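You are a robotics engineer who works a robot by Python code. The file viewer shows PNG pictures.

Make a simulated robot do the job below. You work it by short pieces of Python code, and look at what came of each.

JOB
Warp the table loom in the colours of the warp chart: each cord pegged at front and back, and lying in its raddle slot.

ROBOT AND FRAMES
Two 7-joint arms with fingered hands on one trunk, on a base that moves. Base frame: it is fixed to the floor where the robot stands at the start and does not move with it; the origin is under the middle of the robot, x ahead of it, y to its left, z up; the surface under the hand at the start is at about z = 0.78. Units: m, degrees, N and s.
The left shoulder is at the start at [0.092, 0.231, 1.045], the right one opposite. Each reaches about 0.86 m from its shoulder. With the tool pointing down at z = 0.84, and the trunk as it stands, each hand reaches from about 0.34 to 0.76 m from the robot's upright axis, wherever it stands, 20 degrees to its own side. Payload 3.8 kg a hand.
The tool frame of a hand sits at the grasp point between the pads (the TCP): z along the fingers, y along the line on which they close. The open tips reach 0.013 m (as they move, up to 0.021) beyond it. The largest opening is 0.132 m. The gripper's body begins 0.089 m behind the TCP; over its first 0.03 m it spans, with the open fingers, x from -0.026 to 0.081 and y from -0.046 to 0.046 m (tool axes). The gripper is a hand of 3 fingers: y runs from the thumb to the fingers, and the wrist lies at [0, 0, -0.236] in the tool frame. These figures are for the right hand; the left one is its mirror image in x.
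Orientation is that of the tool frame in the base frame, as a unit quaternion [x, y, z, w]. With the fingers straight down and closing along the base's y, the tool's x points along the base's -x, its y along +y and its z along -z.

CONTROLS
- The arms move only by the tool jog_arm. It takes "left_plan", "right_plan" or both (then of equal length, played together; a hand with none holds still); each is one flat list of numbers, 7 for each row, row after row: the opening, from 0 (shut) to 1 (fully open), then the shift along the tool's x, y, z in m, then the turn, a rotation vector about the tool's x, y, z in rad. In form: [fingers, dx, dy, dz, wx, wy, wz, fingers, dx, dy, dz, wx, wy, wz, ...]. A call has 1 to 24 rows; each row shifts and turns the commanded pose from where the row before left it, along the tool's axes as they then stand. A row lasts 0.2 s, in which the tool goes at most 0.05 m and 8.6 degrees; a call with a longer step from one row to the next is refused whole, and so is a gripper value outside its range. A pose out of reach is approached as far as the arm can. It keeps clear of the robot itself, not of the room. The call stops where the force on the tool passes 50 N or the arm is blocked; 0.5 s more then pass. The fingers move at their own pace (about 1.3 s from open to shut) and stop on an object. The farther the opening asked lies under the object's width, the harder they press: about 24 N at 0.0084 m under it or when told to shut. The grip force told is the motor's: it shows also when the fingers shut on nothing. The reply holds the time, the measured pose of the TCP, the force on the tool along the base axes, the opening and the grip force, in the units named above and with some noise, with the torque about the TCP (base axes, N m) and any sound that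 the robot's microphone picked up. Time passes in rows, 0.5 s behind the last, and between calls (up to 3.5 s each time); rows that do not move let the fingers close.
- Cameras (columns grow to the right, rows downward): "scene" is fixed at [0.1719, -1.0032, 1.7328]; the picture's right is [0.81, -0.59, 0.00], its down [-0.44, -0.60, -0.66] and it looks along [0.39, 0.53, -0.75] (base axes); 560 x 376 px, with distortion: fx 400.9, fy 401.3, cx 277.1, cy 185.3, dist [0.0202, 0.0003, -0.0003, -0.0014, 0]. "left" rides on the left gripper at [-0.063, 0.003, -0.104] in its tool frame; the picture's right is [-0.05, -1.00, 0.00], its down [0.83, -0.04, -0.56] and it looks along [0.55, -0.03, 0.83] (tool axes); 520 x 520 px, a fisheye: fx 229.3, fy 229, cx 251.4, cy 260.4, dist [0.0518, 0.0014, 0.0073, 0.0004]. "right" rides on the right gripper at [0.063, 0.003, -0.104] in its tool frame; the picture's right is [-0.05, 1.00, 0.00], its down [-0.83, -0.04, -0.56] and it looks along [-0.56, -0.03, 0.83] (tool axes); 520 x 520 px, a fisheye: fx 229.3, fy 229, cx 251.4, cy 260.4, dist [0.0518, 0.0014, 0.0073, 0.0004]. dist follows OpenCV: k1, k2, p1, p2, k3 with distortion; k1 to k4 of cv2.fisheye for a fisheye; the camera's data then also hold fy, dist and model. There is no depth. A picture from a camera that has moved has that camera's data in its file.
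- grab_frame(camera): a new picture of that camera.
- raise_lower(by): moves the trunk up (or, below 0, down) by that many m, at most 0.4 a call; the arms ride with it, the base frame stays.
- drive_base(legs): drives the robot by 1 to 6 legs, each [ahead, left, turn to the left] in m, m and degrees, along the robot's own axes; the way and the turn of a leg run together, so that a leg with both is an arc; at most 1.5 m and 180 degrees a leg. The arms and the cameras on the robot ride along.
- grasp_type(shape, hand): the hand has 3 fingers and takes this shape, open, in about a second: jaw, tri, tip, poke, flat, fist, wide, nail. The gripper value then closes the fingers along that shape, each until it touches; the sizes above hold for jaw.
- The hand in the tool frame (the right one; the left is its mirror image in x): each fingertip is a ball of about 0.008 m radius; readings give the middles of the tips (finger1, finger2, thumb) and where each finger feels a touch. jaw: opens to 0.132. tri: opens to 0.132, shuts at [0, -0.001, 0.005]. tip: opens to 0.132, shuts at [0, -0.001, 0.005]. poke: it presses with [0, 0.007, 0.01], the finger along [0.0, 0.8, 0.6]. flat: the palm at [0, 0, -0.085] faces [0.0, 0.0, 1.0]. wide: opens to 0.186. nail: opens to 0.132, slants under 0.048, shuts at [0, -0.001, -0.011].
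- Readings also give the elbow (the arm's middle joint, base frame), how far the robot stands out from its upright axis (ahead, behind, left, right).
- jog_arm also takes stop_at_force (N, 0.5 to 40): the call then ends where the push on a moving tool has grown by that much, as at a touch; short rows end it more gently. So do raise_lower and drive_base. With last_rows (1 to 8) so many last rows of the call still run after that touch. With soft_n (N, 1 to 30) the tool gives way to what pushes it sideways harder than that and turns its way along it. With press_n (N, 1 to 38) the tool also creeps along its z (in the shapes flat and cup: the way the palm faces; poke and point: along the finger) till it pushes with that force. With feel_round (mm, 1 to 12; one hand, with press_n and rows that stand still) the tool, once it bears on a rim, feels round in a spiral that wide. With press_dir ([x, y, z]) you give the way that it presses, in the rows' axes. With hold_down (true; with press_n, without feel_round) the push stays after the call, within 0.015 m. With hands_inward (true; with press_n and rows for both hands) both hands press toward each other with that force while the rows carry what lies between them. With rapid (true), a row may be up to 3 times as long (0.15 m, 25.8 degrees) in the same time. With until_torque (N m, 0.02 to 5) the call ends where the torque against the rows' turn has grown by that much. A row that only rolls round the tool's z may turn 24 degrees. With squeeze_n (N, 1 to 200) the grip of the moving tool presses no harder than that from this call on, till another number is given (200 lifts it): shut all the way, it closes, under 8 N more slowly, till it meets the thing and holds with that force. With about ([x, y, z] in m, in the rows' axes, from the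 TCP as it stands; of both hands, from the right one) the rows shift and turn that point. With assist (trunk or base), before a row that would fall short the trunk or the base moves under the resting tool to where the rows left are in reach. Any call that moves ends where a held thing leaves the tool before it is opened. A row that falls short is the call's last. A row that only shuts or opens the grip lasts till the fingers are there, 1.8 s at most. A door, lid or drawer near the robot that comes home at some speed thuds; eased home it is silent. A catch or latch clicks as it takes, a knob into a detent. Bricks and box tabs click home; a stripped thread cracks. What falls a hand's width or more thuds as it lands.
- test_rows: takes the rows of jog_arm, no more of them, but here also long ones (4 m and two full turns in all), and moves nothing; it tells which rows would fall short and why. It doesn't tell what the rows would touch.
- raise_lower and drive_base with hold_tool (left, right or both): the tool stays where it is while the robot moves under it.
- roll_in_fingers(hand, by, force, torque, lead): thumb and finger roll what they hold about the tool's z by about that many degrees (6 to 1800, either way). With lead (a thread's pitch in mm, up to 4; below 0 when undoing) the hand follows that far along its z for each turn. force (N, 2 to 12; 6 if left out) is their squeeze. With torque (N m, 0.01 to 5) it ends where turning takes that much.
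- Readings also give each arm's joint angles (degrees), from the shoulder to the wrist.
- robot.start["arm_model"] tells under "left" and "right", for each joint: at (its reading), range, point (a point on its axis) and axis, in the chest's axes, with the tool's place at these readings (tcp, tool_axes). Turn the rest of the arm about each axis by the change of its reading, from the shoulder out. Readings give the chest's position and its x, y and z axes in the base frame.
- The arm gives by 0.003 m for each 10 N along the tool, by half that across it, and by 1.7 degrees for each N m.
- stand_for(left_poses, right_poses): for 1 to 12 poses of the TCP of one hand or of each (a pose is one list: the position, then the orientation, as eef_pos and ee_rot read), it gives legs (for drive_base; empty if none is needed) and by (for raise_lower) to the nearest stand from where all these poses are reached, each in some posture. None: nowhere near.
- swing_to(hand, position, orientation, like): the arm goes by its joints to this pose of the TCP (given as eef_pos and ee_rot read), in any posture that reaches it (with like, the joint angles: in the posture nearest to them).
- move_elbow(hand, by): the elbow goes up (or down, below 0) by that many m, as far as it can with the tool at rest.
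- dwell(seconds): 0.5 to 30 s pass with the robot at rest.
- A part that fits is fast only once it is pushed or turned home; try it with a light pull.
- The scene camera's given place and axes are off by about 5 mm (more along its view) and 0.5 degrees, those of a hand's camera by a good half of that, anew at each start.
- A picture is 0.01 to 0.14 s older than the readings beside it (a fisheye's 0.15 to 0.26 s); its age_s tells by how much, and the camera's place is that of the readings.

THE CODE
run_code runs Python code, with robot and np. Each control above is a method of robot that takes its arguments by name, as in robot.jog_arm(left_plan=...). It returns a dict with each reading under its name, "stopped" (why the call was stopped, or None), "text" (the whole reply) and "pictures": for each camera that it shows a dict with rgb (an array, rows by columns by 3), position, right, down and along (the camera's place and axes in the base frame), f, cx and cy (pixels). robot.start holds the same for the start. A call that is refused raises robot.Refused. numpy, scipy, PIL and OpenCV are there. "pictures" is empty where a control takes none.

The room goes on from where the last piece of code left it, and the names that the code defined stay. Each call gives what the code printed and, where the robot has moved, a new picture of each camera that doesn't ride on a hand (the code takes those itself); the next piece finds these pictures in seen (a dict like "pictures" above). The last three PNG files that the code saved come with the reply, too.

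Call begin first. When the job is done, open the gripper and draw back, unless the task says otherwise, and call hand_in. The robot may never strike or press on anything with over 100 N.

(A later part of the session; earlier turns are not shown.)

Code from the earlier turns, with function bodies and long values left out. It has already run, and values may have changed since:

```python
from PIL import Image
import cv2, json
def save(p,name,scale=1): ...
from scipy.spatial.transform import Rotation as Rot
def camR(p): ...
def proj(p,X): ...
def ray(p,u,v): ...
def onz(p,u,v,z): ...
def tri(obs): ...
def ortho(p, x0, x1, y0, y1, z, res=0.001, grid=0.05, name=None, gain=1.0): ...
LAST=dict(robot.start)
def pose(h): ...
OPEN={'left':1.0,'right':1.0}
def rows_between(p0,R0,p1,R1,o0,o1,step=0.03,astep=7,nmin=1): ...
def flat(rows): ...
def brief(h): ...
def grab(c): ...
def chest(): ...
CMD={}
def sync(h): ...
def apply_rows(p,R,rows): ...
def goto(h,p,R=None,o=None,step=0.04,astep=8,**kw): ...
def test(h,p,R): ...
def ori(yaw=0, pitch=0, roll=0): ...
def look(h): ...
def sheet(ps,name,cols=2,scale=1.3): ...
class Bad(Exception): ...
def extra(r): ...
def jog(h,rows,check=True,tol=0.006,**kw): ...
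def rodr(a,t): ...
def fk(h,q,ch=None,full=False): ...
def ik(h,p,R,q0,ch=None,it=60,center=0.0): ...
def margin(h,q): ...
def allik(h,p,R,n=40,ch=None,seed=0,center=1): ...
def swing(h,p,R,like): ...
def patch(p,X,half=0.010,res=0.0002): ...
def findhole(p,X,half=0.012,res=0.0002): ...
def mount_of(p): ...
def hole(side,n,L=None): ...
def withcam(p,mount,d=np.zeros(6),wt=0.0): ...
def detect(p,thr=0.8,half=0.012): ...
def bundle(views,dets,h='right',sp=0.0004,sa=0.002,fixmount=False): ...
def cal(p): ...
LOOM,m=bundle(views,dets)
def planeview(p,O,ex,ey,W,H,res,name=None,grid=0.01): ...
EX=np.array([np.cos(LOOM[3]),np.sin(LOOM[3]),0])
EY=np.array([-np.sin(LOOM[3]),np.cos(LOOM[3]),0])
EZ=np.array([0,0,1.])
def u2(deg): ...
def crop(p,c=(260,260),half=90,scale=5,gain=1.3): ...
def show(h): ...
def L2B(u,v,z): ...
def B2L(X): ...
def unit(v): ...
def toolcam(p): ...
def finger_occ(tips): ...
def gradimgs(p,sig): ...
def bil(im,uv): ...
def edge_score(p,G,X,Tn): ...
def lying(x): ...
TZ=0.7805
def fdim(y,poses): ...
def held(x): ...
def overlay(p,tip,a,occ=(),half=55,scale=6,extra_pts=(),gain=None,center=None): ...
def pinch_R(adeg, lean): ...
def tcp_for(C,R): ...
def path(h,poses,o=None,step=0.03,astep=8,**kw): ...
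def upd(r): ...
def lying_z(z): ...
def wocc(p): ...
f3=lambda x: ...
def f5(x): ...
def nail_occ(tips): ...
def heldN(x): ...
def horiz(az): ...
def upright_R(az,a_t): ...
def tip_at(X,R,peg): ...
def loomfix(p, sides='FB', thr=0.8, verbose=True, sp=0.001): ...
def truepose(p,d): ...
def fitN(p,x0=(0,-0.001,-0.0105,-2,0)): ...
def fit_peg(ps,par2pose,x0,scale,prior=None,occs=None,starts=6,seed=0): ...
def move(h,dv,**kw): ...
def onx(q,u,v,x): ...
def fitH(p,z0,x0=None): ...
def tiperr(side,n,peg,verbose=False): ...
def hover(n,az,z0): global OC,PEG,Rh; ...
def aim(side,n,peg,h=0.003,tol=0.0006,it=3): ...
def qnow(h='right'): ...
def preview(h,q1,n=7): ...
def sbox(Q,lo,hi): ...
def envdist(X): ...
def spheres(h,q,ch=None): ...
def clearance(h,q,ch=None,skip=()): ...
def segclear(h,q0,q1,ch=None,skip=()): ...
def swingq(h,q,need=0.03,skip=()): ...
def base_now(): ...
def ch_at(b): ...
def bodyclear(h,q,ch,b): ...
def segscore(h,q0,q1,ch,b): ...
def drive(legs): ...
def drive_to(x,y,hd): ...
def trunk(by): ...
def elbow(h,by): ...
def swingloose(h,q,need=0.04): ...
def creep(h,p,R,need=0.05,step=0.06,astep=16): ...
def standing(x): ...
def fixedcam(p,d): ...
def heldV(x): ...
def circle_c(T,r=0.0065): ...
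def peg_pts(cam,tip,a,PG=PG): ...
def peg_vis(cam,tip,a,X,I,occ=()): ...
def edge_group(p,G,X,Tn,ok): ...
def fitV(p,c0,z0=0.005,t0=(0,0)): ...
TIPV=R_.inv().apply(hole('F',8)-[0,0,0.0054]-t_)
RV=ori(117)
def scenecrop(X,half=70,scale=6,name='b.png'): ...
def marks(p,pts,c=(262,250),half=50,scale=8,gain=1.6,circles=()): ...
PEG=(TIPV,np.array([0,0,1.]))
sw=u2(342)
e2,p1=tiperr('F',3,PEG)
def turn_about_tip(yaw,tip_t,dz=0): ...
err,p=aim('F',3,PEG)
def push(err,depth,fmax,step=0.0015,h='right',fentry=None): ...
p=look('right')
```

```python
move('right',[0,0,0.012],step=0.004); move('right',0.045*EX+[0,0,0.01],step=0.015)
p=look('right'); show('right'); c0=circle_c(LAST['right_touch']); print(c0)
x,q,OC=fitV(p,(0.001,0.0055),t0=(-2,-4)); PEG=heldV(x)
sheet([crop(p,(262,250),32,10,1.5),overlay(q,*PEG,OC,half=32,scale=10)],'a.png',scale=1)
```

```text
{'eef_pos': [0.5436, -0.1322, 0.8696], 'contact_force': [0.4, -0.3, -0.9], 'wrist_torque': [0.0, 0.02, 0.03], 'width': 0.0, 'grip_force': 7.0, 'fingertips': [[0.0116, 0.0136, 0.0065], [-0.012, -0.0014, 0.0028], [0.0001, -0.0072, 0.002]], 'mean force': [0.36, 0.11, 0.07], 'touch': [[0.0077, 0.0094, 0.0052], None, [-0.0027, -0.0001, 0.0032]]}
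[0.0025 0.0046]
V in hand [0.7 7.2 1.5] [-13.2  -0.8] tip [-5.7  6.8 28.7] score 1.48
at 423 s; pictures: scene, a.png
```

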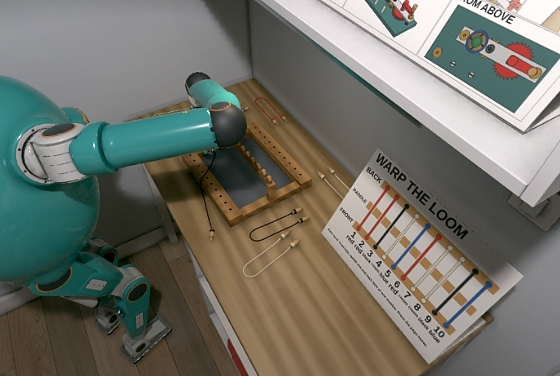

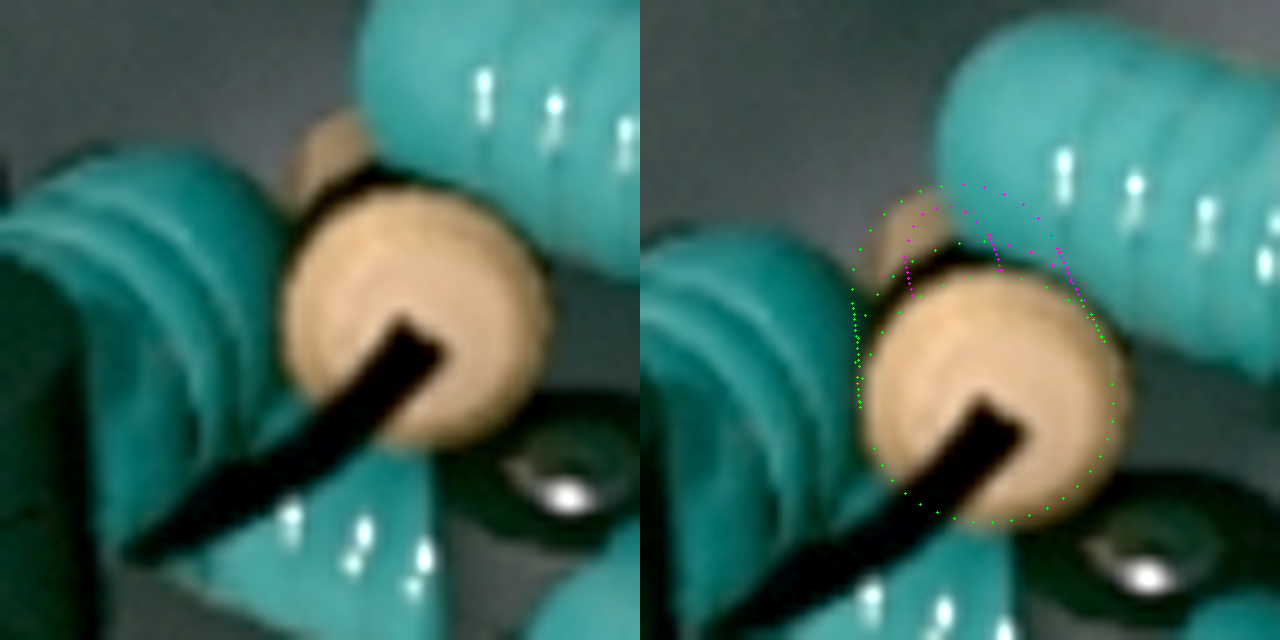

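```python
def align_R(R0,a_t):
    w=R0.apply(a_t); ax=np.cross(w,-EZ); s=np.linalg.norm(ax)
    return Rot.from_rotvec(ax/s*np.arcsin(s))*R0 if s>1e-9 else R0
Ra=align_R(ori(15),unit([-0.2,-0.03,1]))
goto('right',hole('F',3)+0.012*EX+[0,0,0.008]-Ra.apply(PEG[0]),Ra,step=0.015)
r=move('right',[0,0,-0.018],step=0.002,stop_at_force=1.0); show('right')
p=look('right'); d,D=loomfix(p); t_,R_=truepose(p,d); print('beam below TCP',(t_[2]-LOOM[2])*1000,LAST['right_mean force'])
nz=R_.inv().apply(EZ); hb=t_[2]-LOOM[2]
move('right',[0,0,0.004]); move('right',0.025*EX,step=0.012)
p=look('right')
def fitV(p,x0,plane=None,z0=None,show_=True):
    q=toolcam(p); oc=[(c,r_-0.0003) for c,r_ in finger_occ(p['tips'])]; x0=np.array(x0,float)
    def pr(x):
        v=0.002*(((x[3]-x0[3])/5)**2+((x[4]-x0[4])/5)**2)
        if plane is not None: v+=0.05*((heldV(x)[0]@plane[0]+plane[1])/0.0005)**2
        return v
    x,sc_=fit_peg([q],heldV,x0,[0.0008,0.0008,0.0005,3,3],occs=[oc],prior=pr,starts=8)
    print('V in hand',(x[:3]*1000).round(1),x[3:].round(1),'tip',(heldV(x)[0]*1000).round(1),'score %.2f'%sc_); return x,q,oc
x,q,OC=fitV(p,[0.002,0.0075,hb-0.028,-11,-3],plane=(nz,hb)); PEG=heldV(x)
sheet([crop(p,(262,250),32,10,1.5),overlay(q,*PEG,OC,half=32,scale=10)],'a.png',scale=1)
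```

```text
stopped in row 6 (right hand): the force on the tool changed by as much as was asked; the commanded pose now lies on the row's line, as far along as the tool got
{'eef_pos': [0.5089, -0.1343, 0.8502], 'contact_force': [0.6, -0.9, 0.2], 'wrist_torque': [-0.01, 0.0, -0.04], 'width': 0.0, 'grip_force': 7.0, 'fingertips': [[0.0116, 0.0136, 0.0065], [-0.012, -0.0014, 0.0028], [0.0001, -0.0072, 0.002]], 'touch': [[0.0076, 0.0104, 0.0051], [-0.0065, 0.003, 0.0015], [-0.0019, -0.0006, 0.003]]}
holes ['F4', 'F6', 'F7', 'F8', 'F9', 'F10'] d mm [-0.1 -0.5  0.9] deg [-0.01  0.    0.01] rms px 0.08
beam below TCP 29.98845723557575 [-0.01, 0.1, 0.5]
V in hand [0.2 7.4 2.3] [-14.   -0.5] tip [-6.5  7.1 29.5] score 1.67
at 429 s; pictures: scene, a.png
```

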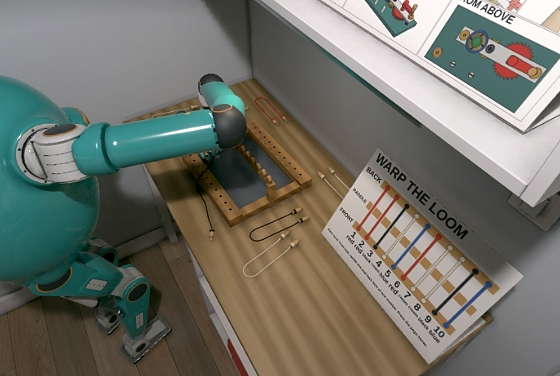

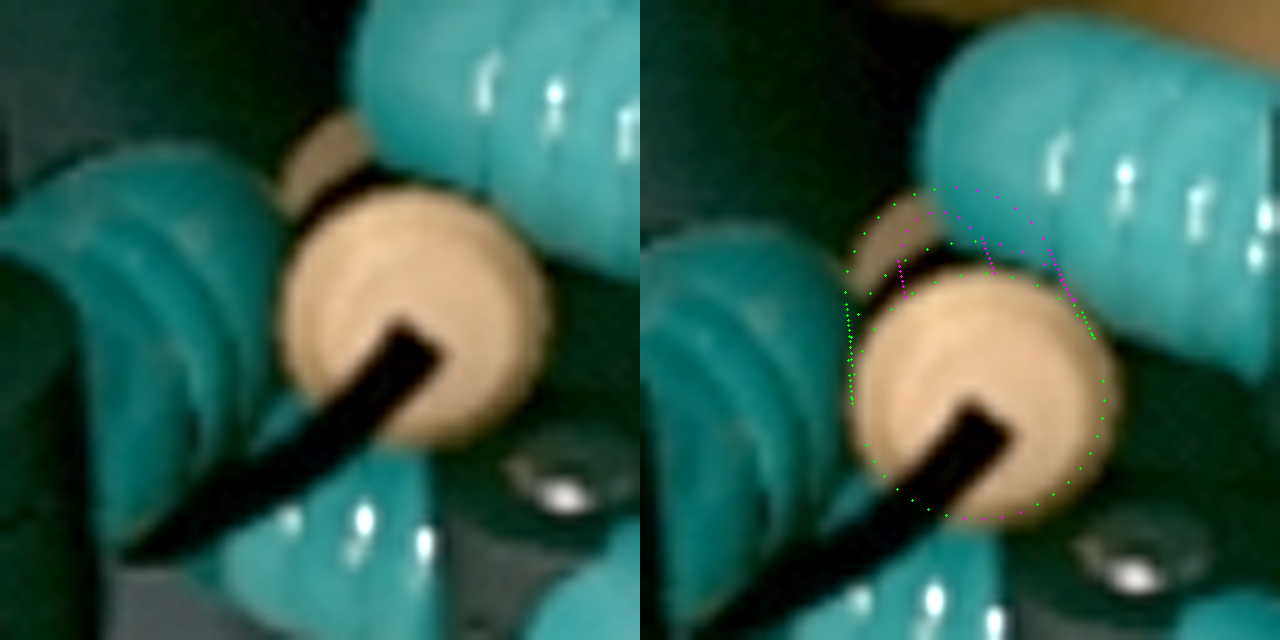

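```python
PEG=(np.array([-0.0065,0.0068,0.0295]),unit([-0.245,-0.025,1]))
Ra=align_R(ori(15),PEG[1])
goto('right',hole('F',3)+[0,0,0.004]-Ra.apply(PEG[0]),Ra,step=0.015)
err,p=aim('F',3,PEG,tol=0.0005)
dm,F=push(err,0.016,12,0.0012,fentry=2.0)
p1=look('right'); show('right')
sheet([marks(p_,[(PEG[0],(255,0,0))],half=45,scale=7) for p_ in (p,p1)],'a.png',scale=1)
```

```text
tip-hole mm [-0.5 -0.2  3.2] axis [-0.001  0.001 -1.   ] ['F5']
tip-hole mm [ 0.1 -0.5  4. ] axis [-0.002  0.001 -1.   ] ['F5', 'F6', 'F7', 'F8', 'F9', 'F10']
tip-hole mm [-0.6 -0.1  2.9] axis [-0.002  0.001 -1.   ] ['F5', 'F6', 'F7', 'F8', 'F9', 'F10']
heard: snap
cmd/meas:force 0.2/-0.7:[0.2, 0.1, -0.5] 1.4/1.0:[-0.1, -0.3, -0.0] 2.6/3.0:[-0.3, -0.8, 1.0] 3.8/3.6:[0.1, -0.6, 1.5] 5.0/3.2:[0.4, 0.0, 1.5] 6.2/5.8:[0.0, -0.6, 1.5] 7.4/6.4:[-0.2, -0.8, 1.9] 8.6/7.1:[-0.2, -0.9, 3.5] 9.8/7.4:[0.0, -1.0, 4.3] 11.0/9.8:[-0.1, -1.2, 4.7] 12.2/10.2:[-0.3, -1.0, 6.4] 13.4/9.9:[-0.2, -1.6, 6.6] 14.6/13.0:[-0.7, -1.9, 5.2] 15.8/14.1:[-0.2, -1.6, 5.4] 17.0/14.5:[-1.3, -2.7, 7.8] 18.2/15.0:[-0.5, -4.2, 8.9] 19.4/16.8:[-2.1, -3.6, 9.4]
{'eef_pos': [0.498, -0.1313, 0.8335], 'contact_force': [-2.0, -3.2, 8.8], 'wrist_torque': [0.02, 0.05, 0.02], 'width': 0.0002, 'grip_force': 10.0, 'fingertips': [[0.0122, 0.0097, 0.0058], [-0.0119, -0.0039, 0.0012], [0.0002, -0.0058, 0.0022]], 'mean force': [-1.24, -3.68, 9.95], 'touch': [[0.0075, 0.0096, 0.0036], [-0.0067, 0.0014, 0.0003], [-0.0022, -0.001, 0.002]]}
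at 451 s; pictures: scene, a.png
```

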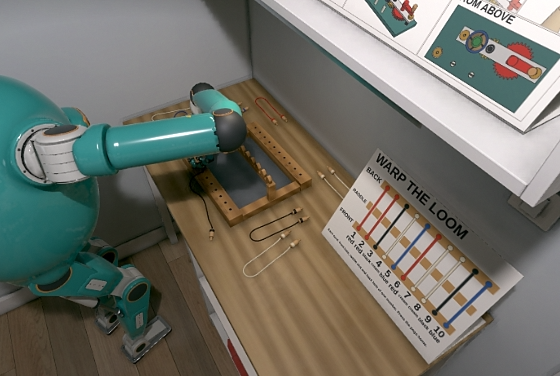

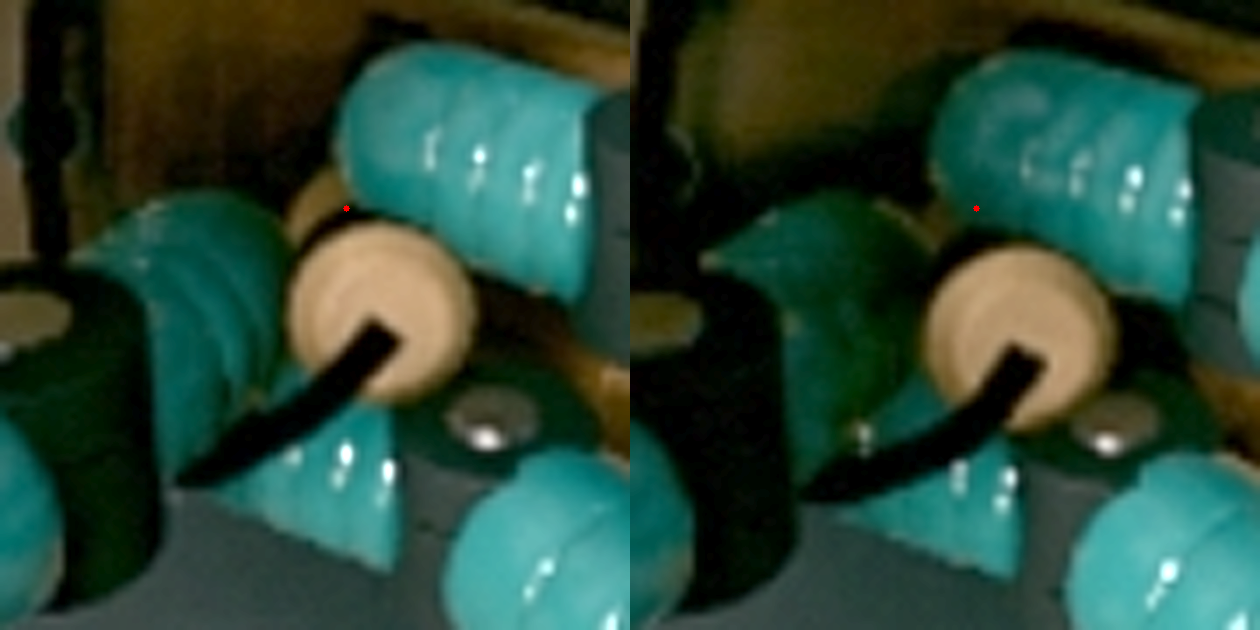

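```python
move('right',[0,0,0.002])
jog('right',[[0.2,0,0,0,0,0,0]]*4)
move('right',[0,0,0.05],step=0.012)
goto('right',hole('F',3)+[-0.0,-0.03,0.07],ori(70,-25)); p0=look('right')
goto('right',[0.43,-0.33,0.90],ori(170)); goto('right',[0.40,-0.375,0.86],ori(250)); brief('right')
p=cal(look('right')); sheet([p0,p],'a.png',scale=1.4)
ortho(p,0.33,0.47,-0.46,-0.30,TZ+0.0065,res=0.00025,grid=0.01,name='b.png',gain=1.4)
```

```text
right p [ 0.4021 -0.3736  0.8587] z [ 0.003 -0.    -1.   ] y [ 0.942 -0.334  0.003] F [-0.2, 0.0, -0.4] w 0.0272 g 0.0 q [65.2, 120.7, -81.5, 142.4, -96.2, 52.9, -104.2] elb [0.2442, -0.5521, 1.2723]
at 464 s; pictures: scene, a.png, b.png
```

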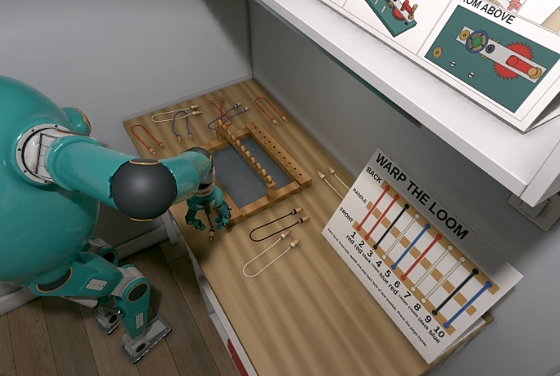

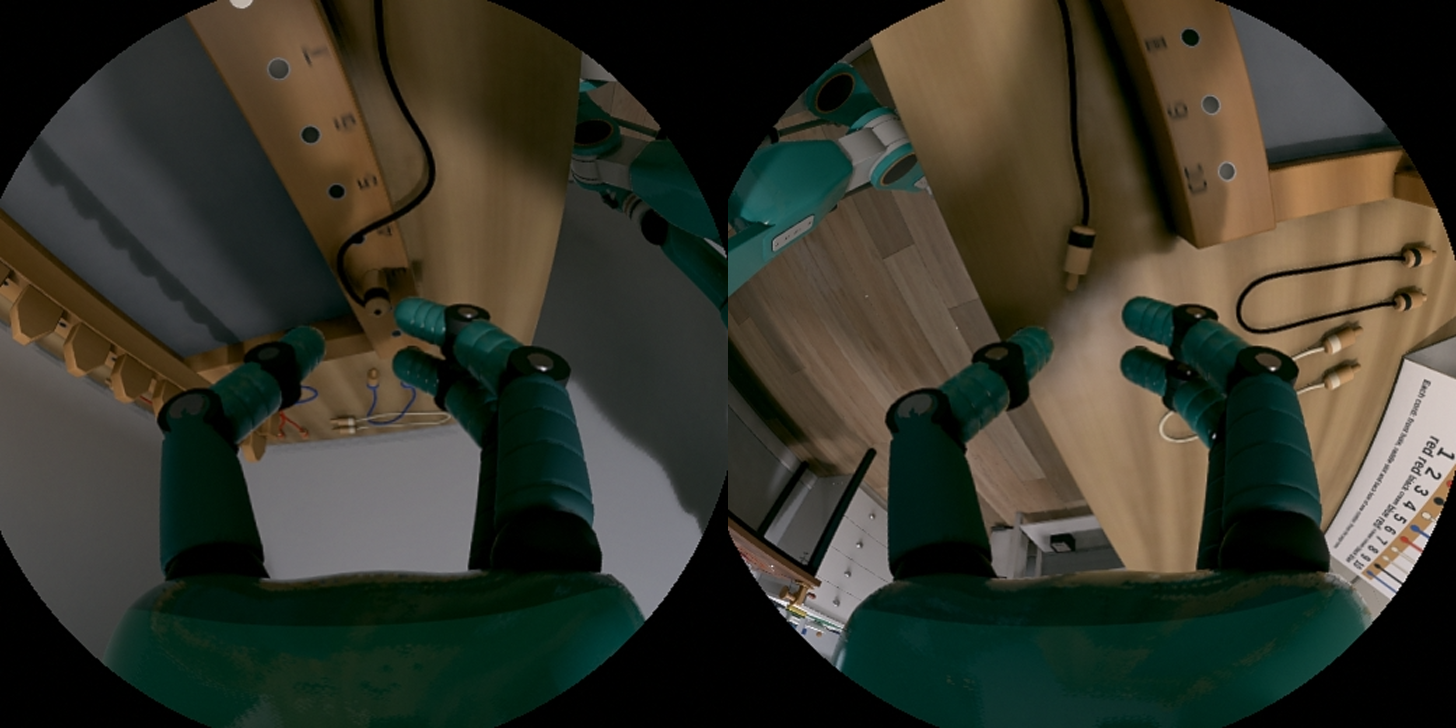

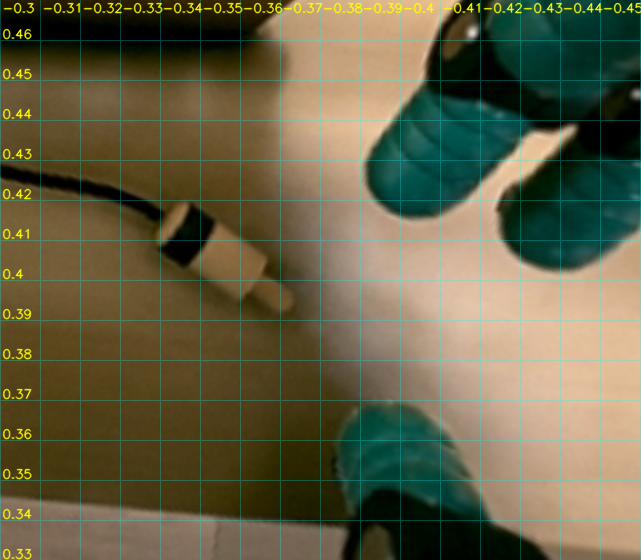

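```python
SOUNDS=[]
_extra=extra
def extra(r):
    e=_extra(r)
    for l in e.split('\n'):
        if l.startswith('heard'): SOUNDS.append(l)
    return '\n'.join(l for l in e.split('\n') if 'changed by as much as was asked' not in l)
def hand_pts(shape,w):
    hw=w/2; X=[];r=[]
    for x,sg,e in ((0.012,1,0),(-0.012,1,0),(0,-1,0.003)):
        if shape=='nail': J=[(hw+0.008,-0.0112),(hw+0.028+e,-0.019),(0.45*hw+0.049+1.7*e,-0.046),(0.034,-0.095)]
        else: J=[(hw+0.008,0.005),(hw+0.0225-e,-0.013),(0.4*hw+0.042+e,-0.044),(0.034,-0.095)]
        for (a_,b_,r0,r1) in ((J[0],J[1],0.008,0.0095),(J[1],J[2],0.0095,0.0115),(J[2],J[3],0.0115,0.012)):
            for s in np.linspace(0,1,6): X.append([x,sg*(a_[0]+s*(b_[0]-a_[0])),a_[1]+s*(b_[1]-a_[1])]); r.append(r0+s*(r1-r0))
    for c,rr in (([0,0.02,-0.115],0.029),([0,-0.02,-0.115],0.029),([0.066,0,-0.104],0.022),([0.045,0,-0.115],0.02),([0,0,-0.15],0.038),([0,0,-0.19],0.042),([0,0,-0.236],0.052)): X.append(c); r.append(rr)
    return np.array(X),np.array(r)
PEGS={('F',3)}; LOOSE=[]
def handclear(T,R,shape,w,skip=(),loose=()):
    X,r=hand_pts(shape,w); X=np.array(T)+R.apply(X); o=np.r_[LOOM[:2],0]; Lq=np.stack([(X-o)@EX,(X-o)@EY,X[:,2]],1)
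    D={k:v for k,v in envdist(X).items() if k not in('table','frame')}
    D['fbeam']=sbox(Lq,[-0.021,-0.167,0.7],[0.021,0.167,0.821]); D['bbeam']=sbox(Lq,[0.229,-0.167,0.7],[0.271,0.167,0.821])
    D['rail']=np.minimum(sbox(Lq,[0,-0.167,0.7],[0.25,-0.141,0.811]),sbox(Lq,[0,0.141,0.7],[0.25,0.167,0.811]))
    for k in PEGS:
        if k not in skip:
            H=hole(*k); D['peg%s%d'%k]=np.linalg.norm(X-np.stack(np.broadcast_arrays(H[0],H[1],np.clip(X[:,2],0.82,0.843)),1),axis=1)-0.0068
    for i,(c,hd) in enumerate(loose):
        c=np.r_[c[:2],TZ+0.0065]; s=np.clip((X-c)@u2(hd),-0.012,0.014); D['loose%d'%i]=np.linalg.norm(X-c-s[:,None]*u2(hd),axis=1)-0.0066
    return min((round(float((d-r).min())*1000,1),k) for k,d in D.items())
x,sc_=fit_peg([p],lying,[0.405,-0.357,237],[0.0015,0.0015,3],occs=[wocc(p)]); print(x,sc_); XL=x
tip,a=lying(x)
for dy in (0,-8,-15): print(dy,handclear(np.r_[(tip-0.026*a)[:2],TZ-0.003],ori(x[2]+dy),'nail',0.026))
def simpath(poses,q0=None):
    q=qnow() if q0 is None else q0; p0,R0=CMD['right'] if q0 is None else (fk('right',q0)[0],Rot.from_matrix(fk('right',q0)[1])); out=[]
    for p1,R1 in poses:
        rv=(R0.inv()*R1).as_rotvec(); n=int(max(np.linalg.norm(rv)/0.12,np.linalg.norm(np.array(p1)-p0)/0.03))+1
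        for s in np.linspace(0,1,n+1)[1:]: q,e=ik('right',p0+s*(np.array(p1)-p0),R0*Rot.from_rotvec(rv*s),q,it=10,center=0.3)
        p0,R0=np.array(p1,float),R1; print(q.round(),round(e,4),fk('right',q,full=True)[2][3].round(2))
H=hole('F',6)
simpath([([0.47,-0.27,0.88],ori(160)),(H+[0,0,0.08],ori(90)),(H+[0,0,0.08],ori(90,-45)),(H+[0,0,0.08],horiz(85)),(H+[0,0,0.07],horiz(48)),(H+[0,0,0.02],horiz(48))])
print()
simpath([([0.47,-0.27,0.88],ori(160)),(H+[0,0,0.08],ori(90)),(H+[0,0,0.08],ori(30)),(H+[0,0,0.08],ori(25,-45)),(H+[0,0,0.08],horiz(25)),(H+[0,0,0.07],horiz(48)),(H+[0,0,0.02],horiz(48))])
```

```text
[  0.4057  -0.355  235.7737] 1.5638234614148765
0 (-5.7, 'fbeam')
-8 (1.6, 'fbeam')
-15 (7.9, 'fbeam')
[ 67.  96. -62. 134. -93.  74.   2.] 0.0 [ 0.35 -0.53  1.2 ]
[ 73.  84. -59. 130. -91.  83.  78.] 0.0 [ 0.4  -0.5   1.17]
[ 43. 106. -54. 123. -36.  35.   9.] 0.0 [ 0.3  -0.55  1.22]
[   2.   34.   20.  102.  -55.   79. -172.] 0.0013 [ 0.17 -0.46  0.89]
[ -12.    5.   27.  126.  -81.   56. -165.] 0.0 [ 0.04 -0.34  0.85]
[ -11.    1.   27.  117.  -79.   60. -172.] 0.0146 [ 0.04 -0.32  0.85]

[ 67.  96. -62. 134. -93.  74.   2.] 0.0 [ 0.35 -0.53  1.2 ]
[ 73.  84. -59. 130. -91.  83.  78.] 0.0 [ 0.4  -0.5   1.17]
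[ 75.  85. -62. 130. -91.  82. 138.] 0.0 [ 0.4  -0.5   1.18]
[  24.  103.  -37.  144. -162.   55.  172.] 0.1189 [ 0.3  -0.56  1.2 ]
[ -11.  -23.   33.  137. -102.   57.  172.] 0.1098 [ 0.02 -0.19  0.86]
[ -1. -12.  43. 126. -91.  78. 172.] 0.1084 [ 0.08 -0.25  0.83]
[-14.   8.  21. 117. -73.  51. 172.] 0.0459 [ 0.04 -0.36  0.86]
at 464 s; pictures: none, as the robot has not moved
```

```python
simpath([(H+[0,0,0.08],ori(228)),(H+[0,0,0.08],ori(228,45)),(H+[0,0,0.08],horiz(48)),(H+[0,0,0.02],horiz(48)),(H+[0,0,0.08],horiz(48)),(H+[0,0,0.08],ori(228))])
def shape(s,o):
    if LAST['right_shape']!=s: upd(robot.grasp_type(shape=s,hand='right')); OPEN['right']=1.0
    if abs(OPEN['right']-o)>1e-6: jog('right',[[o,0,0,0,0,0,0]]*(2+int(5*abs(OPEN['right']-o))))
def nailpick(x,off,dyaw=0,s=0.0265,w=0.024,zs=None,sq=6):
    global ZH
    zs=TZ if zs is None else zs
    tip,a=lying(x); R=ori(x[2]+dyaw); T=tip-s*a+R.apply([0,0.0008,0])+off
    goto('right',[T[0],T[1],zs+0.022],R,o=w/0.132,step=0.02)
    r=goto('right',[T[0],T[1],zs-0.007],R,step=0.003,stop_at_force=2.0)
    z=pose('right')[0][2]; print('touch at %.4f'%z,LAST.get('right_touch'))
    if z>zs+0.0005: p=look('right'); Image.fromarray(crop(p,(255,250),70,5,1.8)).save('c.png'); raise Bad('early touch')
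    jog('right',[[0.0,0,0,0,0,0,0]]*4,squeeze_n=sq,press_n=3)
    print(LAST['right_fingertips'],LAST.get('right_touch'),LAST['right_grip_force'])
    move('right',[0,0,0.025],step=0.007)
    p=look('right'); print(LAST['right_fingertips'],LAST.get('right_touch'),LAST['right_grip_force'],LAST['right_width'])
    return p
TZ=0.780
shape('nail',0.2)
goto('right',[0.405,-0.355,0.825],ori(225)); p=cal(look('right'))
x,sc_=fit_peg([p],lying,XL,[0.001,0.001,2]); print(x,sc_)
im0=overlay(p,*lying(x),half=45,scale=6)
p=nailpick(x,0.5*(CMD['right'][0]-p['tcp'][0]),dyaw=-12,w=0.027)
sheet([im0,crop(p,(255,245),45,6,1.5)],'a.png',scale=1)
```

```text
[ 78.  86. -65. 130. -90.  81. -60.] 0.0001 [ 0.4  -0.5   1.18]
[  49.  113.  -67.  144. -164.   20.  -17.] 0.0307 [ 0.28 -0.55  1.25]
[ -52.   81.  -69.  144. -164.  115.  125.] 1.034 [ 0.1  -0.59  1.17]
[-17.  56. -14. 117.  24.  25. 103.] 0.0 [ 0.13 -0.55  0.98]
[-22.  59.  -5. 127.  29.  18. 104.] 0.0001 [ 0.12 -0.57  1.01]
[ 57.  77. -38. 129.  85. -95. 119.] 0.0 [ 0.4  -0.5   1.11]
[  0.4053  -0.358  235.7276] 1.5781710307896886
touch at 0.7777 [None, None, [0.0004, -0.0223, -0.0031]]
[[0.0122, 0.0106, -0.0106], [-0.0119, 0.0115, -0.0106], [-0.0003, -0.0148, -0.0132]] [[0.0101, 0.0074, -0.0088], [-0.01, 0.0071, -0.0083], [-0.0002, -0.0091, -0.0104]] 5.6
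[[0.0122, 0.0106, -0.0106], [-0.0119, 0.0113, -0.0109], [-0.0001, -0.0148, -0.0122]] [[0.0088, 0.0053, -0.0103], [-0.0109, 0.005, -0.011], [-0.0001, -0.0089, -0.0108]] 4.1 0.0099
at 477 s; pictures: scene, a.png
```

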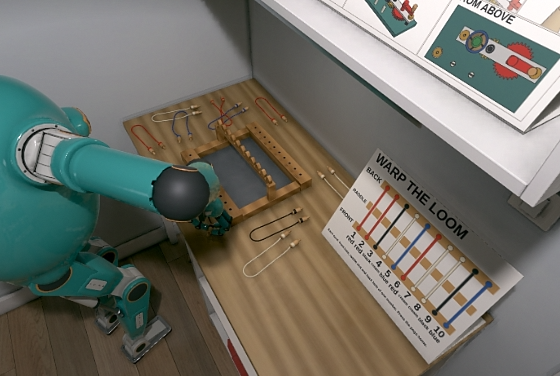

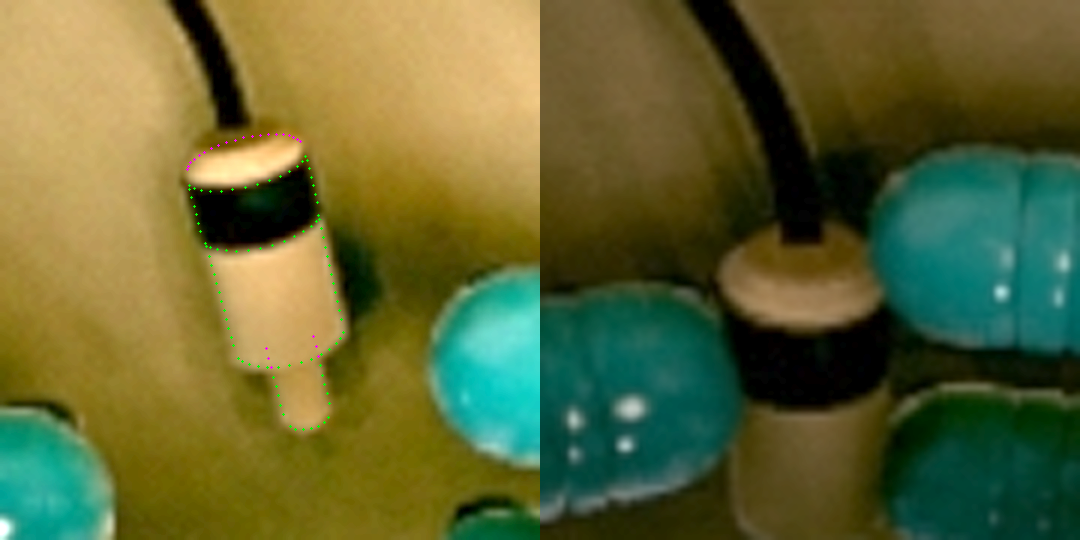

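```python
def testpath(poses,h='right'):
    p0,R0=CMD[h]; rows=[]
    for p1,R1 in poses:
        rows+=rows_between(p0,R0,np.array(p1,float),R1,OPEN[h],OPEN[h],0.3,46); p0,R0=np.array(p1,float),R1
    try: return robot.test_rows(**{h+'_plan':flat(rows)})['text'].split('\n')[0][:170]
    except robot.Refused as e: return 'refused '+str(e)[:100]
for n in (6,8):
  H=hole('F',n)
  for azp in (30,48,65,85):
    U=H+[0,0,0.06]
    go=[(U,ori(azp+180)),(U,ori(azp+180,45)),(U,horiz(azp)),(U,horiz(48)),(H+[0,0,0.02],horiz(48))]
    print(n,azp,testpath(go),'|',testpath(go+go[::-1][1:]+[(U,ori(90))]))
```

```text
6 30 right hand would fall short: row 2, 3, 4, 5 (row 2: joint 4 at its end (1 is at the shoulder); short by 0.001 m and 24.0 degrees; another posture of the arm reaches the l | right hand would fall short: row 2, 3, 4, 5, 6, 7, 8, 9 (row 2: joint 4 at its end (1 is at the shoulder); short by 0.001 m and 24.0 degrees; another posture of the arm r
6 48 every row is in reach | every row is in reach
6 65 right hand would fall short: row 5 (row 5: joint 7 at its end (1 is at the shoulder); short by 0.007 m and 0.0 degrees; another posture of the arm reaches the last pose;  | right hand would fall short: row 5 (row 5: joint 7 at its end (1 is at the shoulder); short by 0.007 m and 0.0 degrees; another posture of the arm reaches the last pose; 
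6 85 right hand would fall short: row 5 (row 5: joint 7 at its end (1 is at the shoulder); short by 0.009 m and 0.0 degrees; another posture of the arm reaches the last pose;  | right hand would fall short: row 5 (row 5: joint 7 at its end (1 is at the shoulder); short by 0.009 m and 0.0 degrees; another posture of the arm reaches the last pose; 
8 30 right hand would fall short: row 2, 3 (row 2: joint 1, 4, 5 at its end (1 is at the shoulder); short by 0.001 m and 4.0 degrees; another posture of the arm reaches the la | right hand would fall short: row 2, 3, 8, 9, 10, 11, 12 (row 2: joint 1, 4, 5 at its end (1 is at the shoulder); short by 0.001 m and 4.0 degrees; another posture of the 
8 48 every row is in reach | every row is in reach
8 65 every row is in reach | every row is in reach
8 85 every row is in reach | every row is in reach
at 477 s; pictures: scene
```

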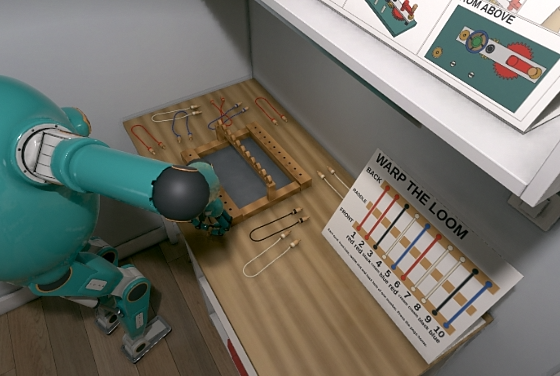

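```python
def to_level(n,azp=55,az=48):
    U=hole('F',n)+[0,0,0.062]
    go=[(U,ori(azp+180)),(U,ori(azp+180,45)),(U,horiz(azp)),(U,horiz(az))]
    t=testpath(go+go[::-1][1:])
    if 'every row' not in t: raise Bad(t)
    path('right',go[:1]); path('right',go[1:],astep=7); brief('right')
def to_upright(n,azp=55,az=48):
    U=hole('F',n)+[0,0,0.062]
    path('right',[(U,horiz(az)),(U,horiz(azp)),(U,ori(azp+180,45)),(U,ori(azp+180))],astep=7); brief('right')
move('right',[0,0,0.06],step=0.02)
to_level(8)
err,ims=hover(8,48,-0.0103); show('right'); brief('right')
p=look('right'); sheet(ims+[cv2.resize(p['rgb'],(450,450))],'a.png',cols=3,scale=1.1)
```

```text
right p [ 0.4876 -0.2754  0.8848] z [0.673 0.74  0.008] y [ 0.74  -0.673  0.   ] F [-0.2, 1.1, 0.3] w 0.0092 g 4.2 q [37.5, 96.9, -96.0, 120.7, -106.5, -69.2, -107.6] elb [0.3045, -0.5627, 1.1599]
in hand [ -0.   -1.8 -10.3] [-1.9 -0.3] score 1.64
tip-hole mm [-0.4  0.8  5.5] axis [ 0.002  0.001 -1.   ] ['F8', 'F9']
tip-hole mm [0.5 0.3 2.9] axis [-0.     0.002 -1.   ] ['F8', 'F9']
tip-hole mm [0.5 0.3 3. ] axis [-0.     0.002 -1.   ] ['F8', 'F9']
{'eef_pos': [0.497, -0.2684, 0.8498], 'contact_force': [0.0, -0.2, 0.6], 'wrist_torque': [0.03, -0.05, 0.01], 'width': 0.0091, 'grip_force': 4.0, 'fingertips': [[0.0122, 0.0106, -0.0106], [-0.0117, 0.0121, -0.0113], [-0.0001, -0.0148, -0.0122]], 'mean force': [-0.07, 0.39, 0.39], 'touch': [[0.0092, 0.0052, -0.0097], [-0.0107, 0.0049, -0.0099], [-0.0006, -0.0094, -0.0094]]}
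right p [ 0.497  -0.2684  0.8498] z [0.674 0.739 0.006] y [ 0.739 -0.673  0.032] F [0.0, -0.2, 0.6] w 0.0091 g 4.0 q [36.5, 90.6, -94.8, 114.6, -106.1, -69.0, -109.6] elb [0.314, -0.5551, 1.1237]
at 488 s; pictures: scene, a.png
```

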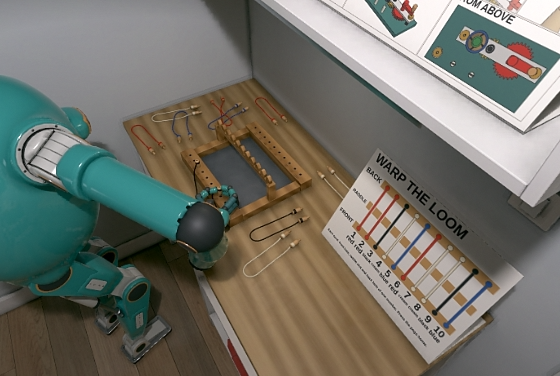

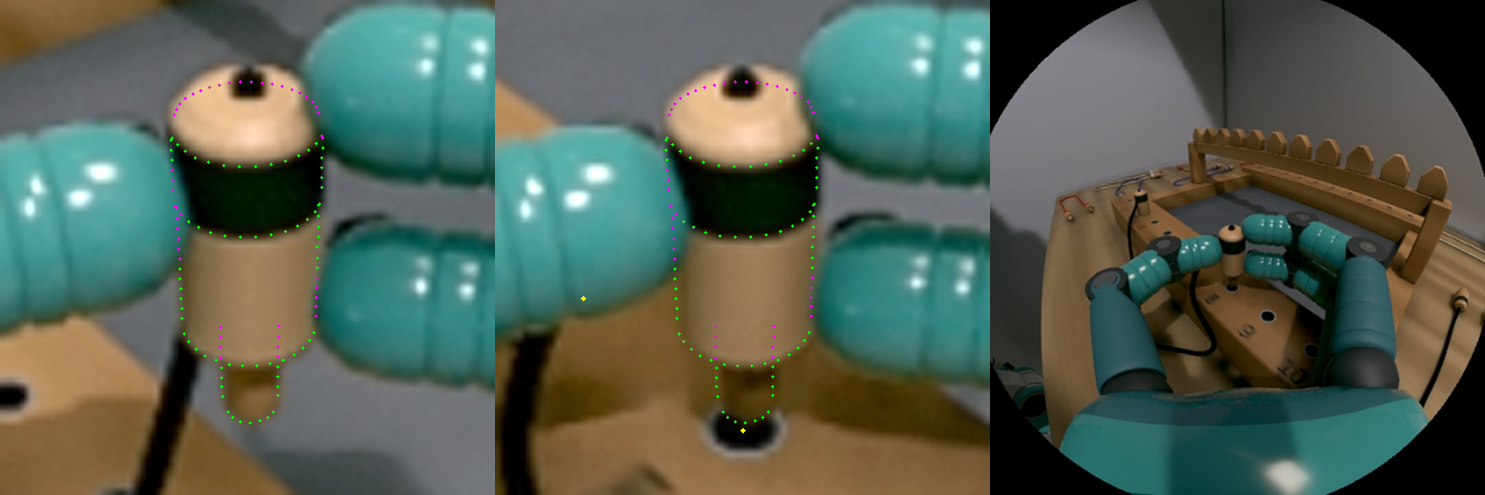

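```python
def push(err,depth,fmax,step=0.0015,h='right',fentry=None,first=0.001):
    z0=CMD[h][0][2]-err[2]; log=[]; n0=len(SOUNDS); res='limit'
    move(h,[0,0,-(err[2]+first)],step=0.0015,stop_at_force=3)
    for k in range(20):
        upd(robot.dwell(seconds=0.5)); F=LAST[h+'_mean force']; dc=z0-CMD[h][0][2]
        log.append('%.1f:%s'%(dc*1000,np.round(F,1).tolist()))
        if any('snap' in s for s in SOUNDS[n0:]): res='snap'; break
        if LAST[h+'_grip_force']<1 or not LAST.get(h+'_touch'): res='lost'; break
        if fentry and dc<0.004 and F[2]>fentry: res='not entered'; break
        if F[2]>fmax: res='force'; break
        if dc>depth-0.0003: break
        r=move(h,[0,0,-min(step,depth-dc)],stop_at_force=max(3,fmax))
    print(res,'|',' '.join(log)); return res,dc
res,dc=push(err,0.008,5,0.0012,fentry=2.5)
p1=look('right'); show('right')
if res in('limit','force'):
    move('right',[0,0,0.0007])
    jog('right',[[0.16,0,0,0,0,0,0]]*3); p2=look('right')
    move('right',[0,0,0.04],step=0.012); p3=look('right')
    sheet([overlay(toolcam(p_),*PEG,OC,half=45,scale=5) for p_ in (p1,p2)]+[crop(p3,(255,290),75,3)],'a.png',cols=3,scale=1.1)
    to_upright(8); p=look('right'); save(p,'b.png',1.4)
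```

```text
force | 1.0:[-0.2, -0.1, 0.2] 2.2:[-0.2, -0.4, 1.0] 3.4:[-0.1, -0.2, 2.0] 4.6:[-0.2, -0.3, 1.2] 5.8:[-0.2, -0.3, 2.5] 7.0:[-0.8, -0.3, 4.2] 8.0:[-0.6, -0.5, 5.4]
{'eef_pos': [0.4967, -0.2703, 0.8405], 'contact_force': [-0.2, -0.4, 5.5], 'wrist_torque': [-0.05, 0.04, 0.01], 'width': 0.0074, 'grip_force': 6.4, 'fingertips': [[0.0114, 0.0103, -0.0094], [-0.0115, 0.0103, -0.0113], [0.0002, -0.0156, -0.0123]], 'mean force': [-0.31, -0.42, 4.75], 'touch': [[0.0091, 0.0059, -0.0106], [-0.0112, 0.0043, -0.0103], [-0.0012, -0.0081, -0.0099]]}
right p [ 0.4886 -0.2747  0.8832] z [ 0.003 -0.001 -1.   ] y [ 0.816 -0.578  0.003] F [0.8, -0.2, 0.2] w 0.0213 g 0.2 q [58.1, 94.2, -49.7, 130.5, -91.5, 78.2, -76.6] elb [0.3563, -0.5338, 1.1816]
at 506 s; pictures: scene, a.png, b.png
```

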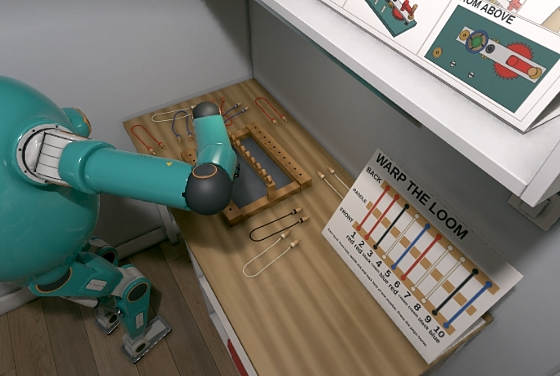

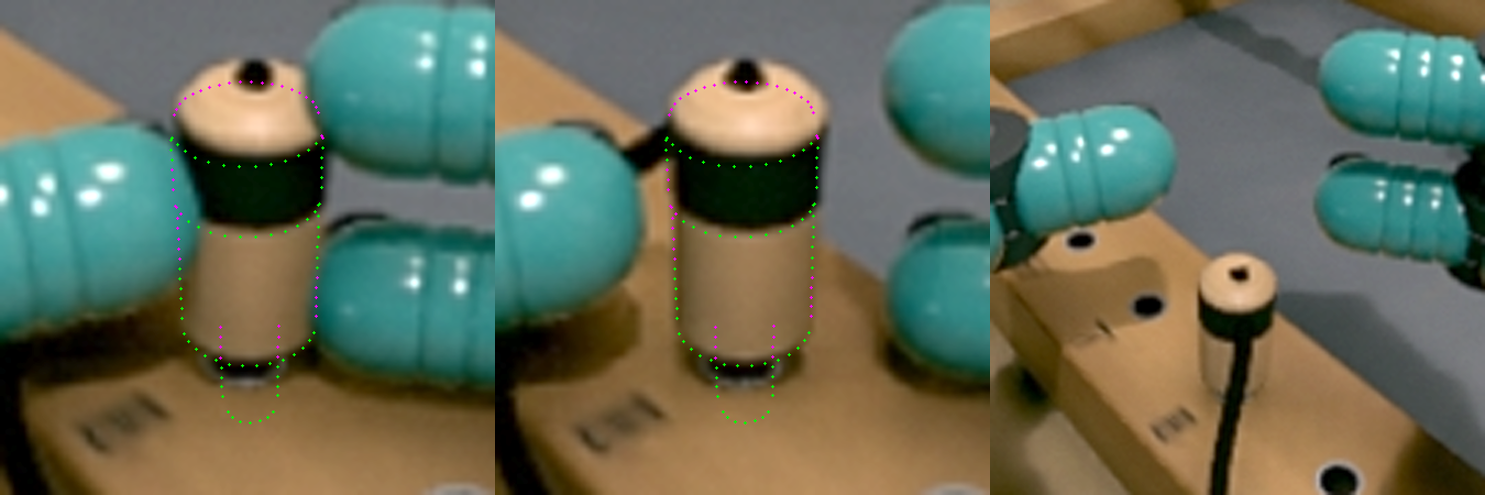

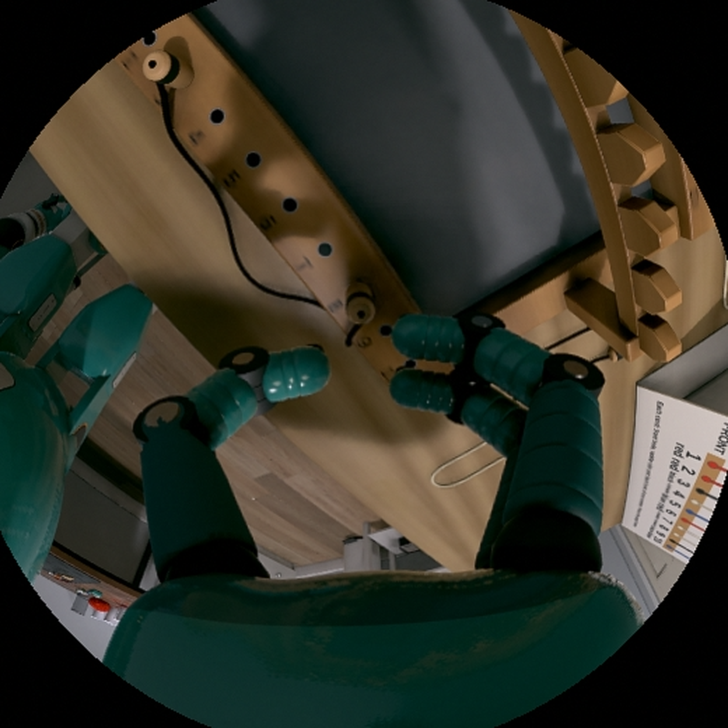

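```python
GV=np.array([0.0,0.0025,0.0045])
def vapproach(side,n,yaw,depth,lean=25,s=0.028,w=0.026):
    global RV
    RV=ori(yaw,-lean); H=hole(side,n); G=H+[0,0,s-depth]; T=G-RV.apply(GV)
    print('clear',handclear(T,RV,'tip',w,skip=[(side,n)]))
    goto('right',T+[0,0,0.04],ori(yaw)); shape('tip',w/0.132)
    goto('right',T+[0,0,0.022],RV)
    p=look('right'); d,D=loomfix(p,verbose=False); t_,R_=truepose(p,d)
    pc=fixedcam(p,d); oc=[(t_+R_.apply(c),r_) for c,r_ in finger_occ(p['tips'])]
    x,sc_=fit_peg([pc],standing,[H[0],H[1],depth,0,0],[0.0003,0.0003,0.001,2,2],occs=[oc],prior=lambda x:0.05*(((x[0]-H[0])**2+(x[1]-H[1])**2)/0.0004**2)+0.005*(x[3]**2+x[4]**2)/9)
    print('standing: depth %.1f tilt'%(x[2]*1000),x[3:].round(1),'score %.2f'%sc_,len(D))
    im=overlay(pc,*standing(x),oc,half=45,scale=5)
    tip,a=standing(x); G=tip-s*a
    move('right',(G-RV.apply(GV))-t_,step=0.006,stop_at_force=3)
    p=look('right'); d,D=loomfix(p,verbose=False); t_,R_=truepose(p,d); e=R_.inv().apply(G-t_)-GV; print('off centre mm',(e*1000).round(1))
    if np.abs(e).max()>0.0007: move('right',R_.apply(e)*0.9)
    return x,im
def vclose(sq=10,o=0.005):
    jog('right',[[o,0,0,0,0,0,0]]*4,squeeze_n=sq); p=look('right'); print(LAST['right_fingertips'],LAST.get('right_touch'),LAST['right_grip_force'],LAST['right_width'],LAST['right_mean force']); return p
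goto('right',hole('F',8)+[0,0,0.07],ori(140))
xs,im0=vapproach('F',8,48,0.0065)
p1=look('right'); p2=vclose()
sheet([im0]+[crop(p_,(255,250),45,5,1.5) for p_ in (p1,p2)],'a.png',cols=3,scale=1.1)
```

```text
clear (8.1, 'fbeam')
standing: depth 6.8 tilt [-3.8 -0.4] score 1.34 2
off centre mm [-0.4 -0.3  1.6]
[[0.0114, 0.0131, 0.0055], [-0.0113, 0.0088, 0.0053], [0.0005, -0.0099, 0.0039]] [[0.0088, 0.0087, 0.0071], [-0.0059, 0.0062, 0.0014], [0.0007, -0.0034, 0.0041]] 9.6 0.0046 [-0.91, -0.4, 0.41]
at 523 s; pictures: scene, a.png
```

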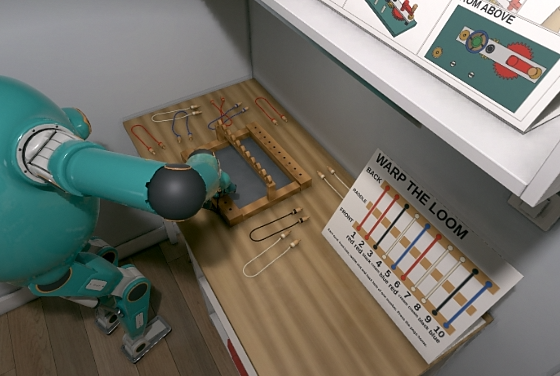

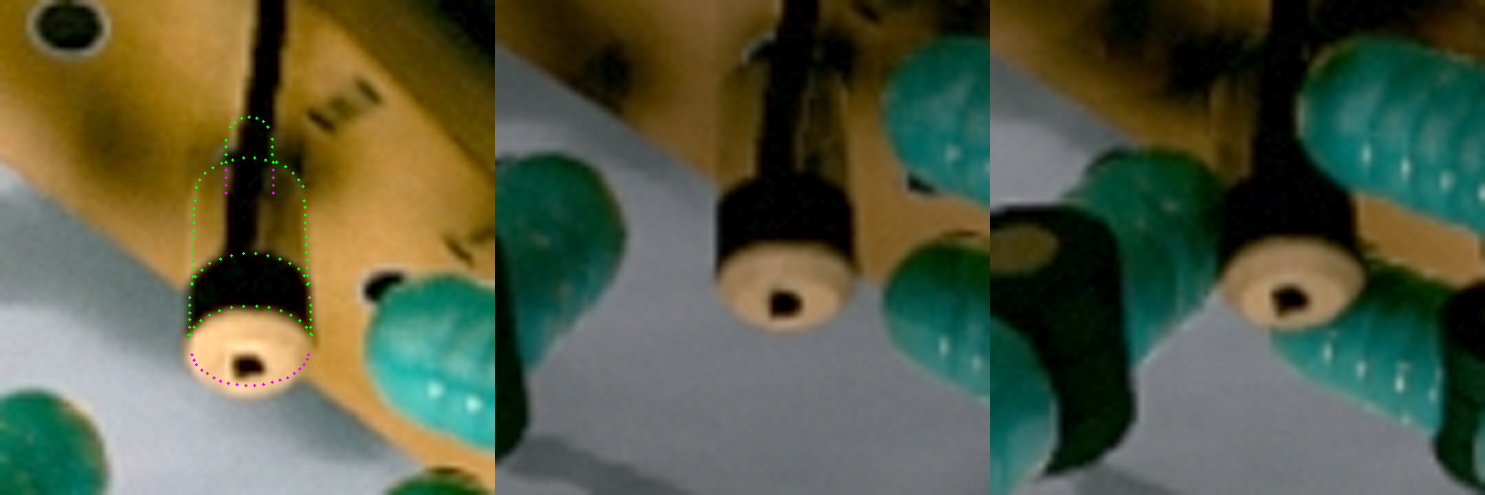

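```python
def heldT(x):  # tilted V: grasp point (s=28), lean in tool xz, tilt in y
    a=unit([np.tan(np.radians(x[3])),np.tan(np.radians(x[4]))/np.cos(np.radians(x[3])),1]); return np.array(x[:3])+0.028*a,a
def fitT(p,x0,tip0=None):
    q=toolcam(p); oc=[(c,r_-0.0003) for c,r_ in finger_occ(p['tips'])]; x0=np.array(x0,float); t0_,a0=heldT(x0)
    v=unit(t0_-q['position'])
    def pr(x): return 0.004*(((x[3]-x0[3])/3)**2+((x[4]-x0[4])/4)**2)+0.04*((x[:3]-x0[:3])@v/0.001)**2
    x,sc_=fit_peg([q],heldT,x0,[0.0007,0.0007,0.0005,2,2],occs=[oc],prior=pr,starts=6)
    print('T in hand',(x[:3]*1000).round(1),x[3:].round(1),'tip',(heldT(x)[0]*1000).round(1),'score %.2f'%sc_); return x,q,oc
def vcal(p,side,n,depth):
    d,D=loomfix(p,verbose=False); t_,R_=truepose(p,d); tip=R_.inv().apply(hole(side,n)-[0,0,depth]-t_); print('tip by hole',(tip*1000).round(1),len(D)); return tip
tipH=vcal(p2,'F',8,xs[2])
move('right',[0,0,0.009],step=0.003); move('right',[0,0,0.03],step=0.012)
RB=ori(66,-25)
def tipto(X,R,tip): return np.array(X)-R.apply(tip)
v3=(5.5-3)*0.03
way=[(tipto(L2B(0.04,0.02,0.90),RB,tipH),RB),(tipto(L2B(0.07,v3+0.004,0.925),RB,tipH),RB)]
path('right',way,step=0.025)
pa=look('right')
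way=[(tipto(L2B(0.17,v3+0.004,0.925),RB,tipH),RB),(tipto(L2B(0.21,v3+0.004,0.88),RB,tipH),RB)]
print([handclear(t,R_,'tip',0.005) for t,R_ in way],handclear(tipto(hole('B',3)-[0,0,0.011],RB,tipH),RB,'tip',0.005))
path('right',way,step=0.02,stop_at_force=3)
pb=look('right'); brief('right')
x0=np.r_[tipH-0.028*unit([np.tan(np.radians(25)),0,1]),25,0]
xt,q,OC=fitT(pb,x0); PEG=heldT(xt)
sheet([crop(pa,(255,250),45,6,1.3),overlay(q,*PEG,OC,half=45,scale=6)],'a.png',scale=1); save(pb,'b.png',1.4)
```

```text
tip by hole [12.7  3.3 28.6] 2
[(42.3, 'raddle'), (37.2, 'raddle')] (2.9, 'bbeam')
right p [ 0.7086 -0.1328  0.9098] z [ 0.181  0.383 -0.906] y [-0.909  0.416 -0.005] F [0.3, 0.1, -1.3] w 0.0028 g 7.2 q [71.0, 64.6, -46.7, 86.6, -92.9, 71.1, 72.8] elb [0.4494, -0.4264, 1.1049]
T in hand [-1.1  7.4  2.4] [27.3  2.8] tip [11.8  8.7 27.2] score 1.36
at 535 s; pictures: scene, a.png, b.png
```

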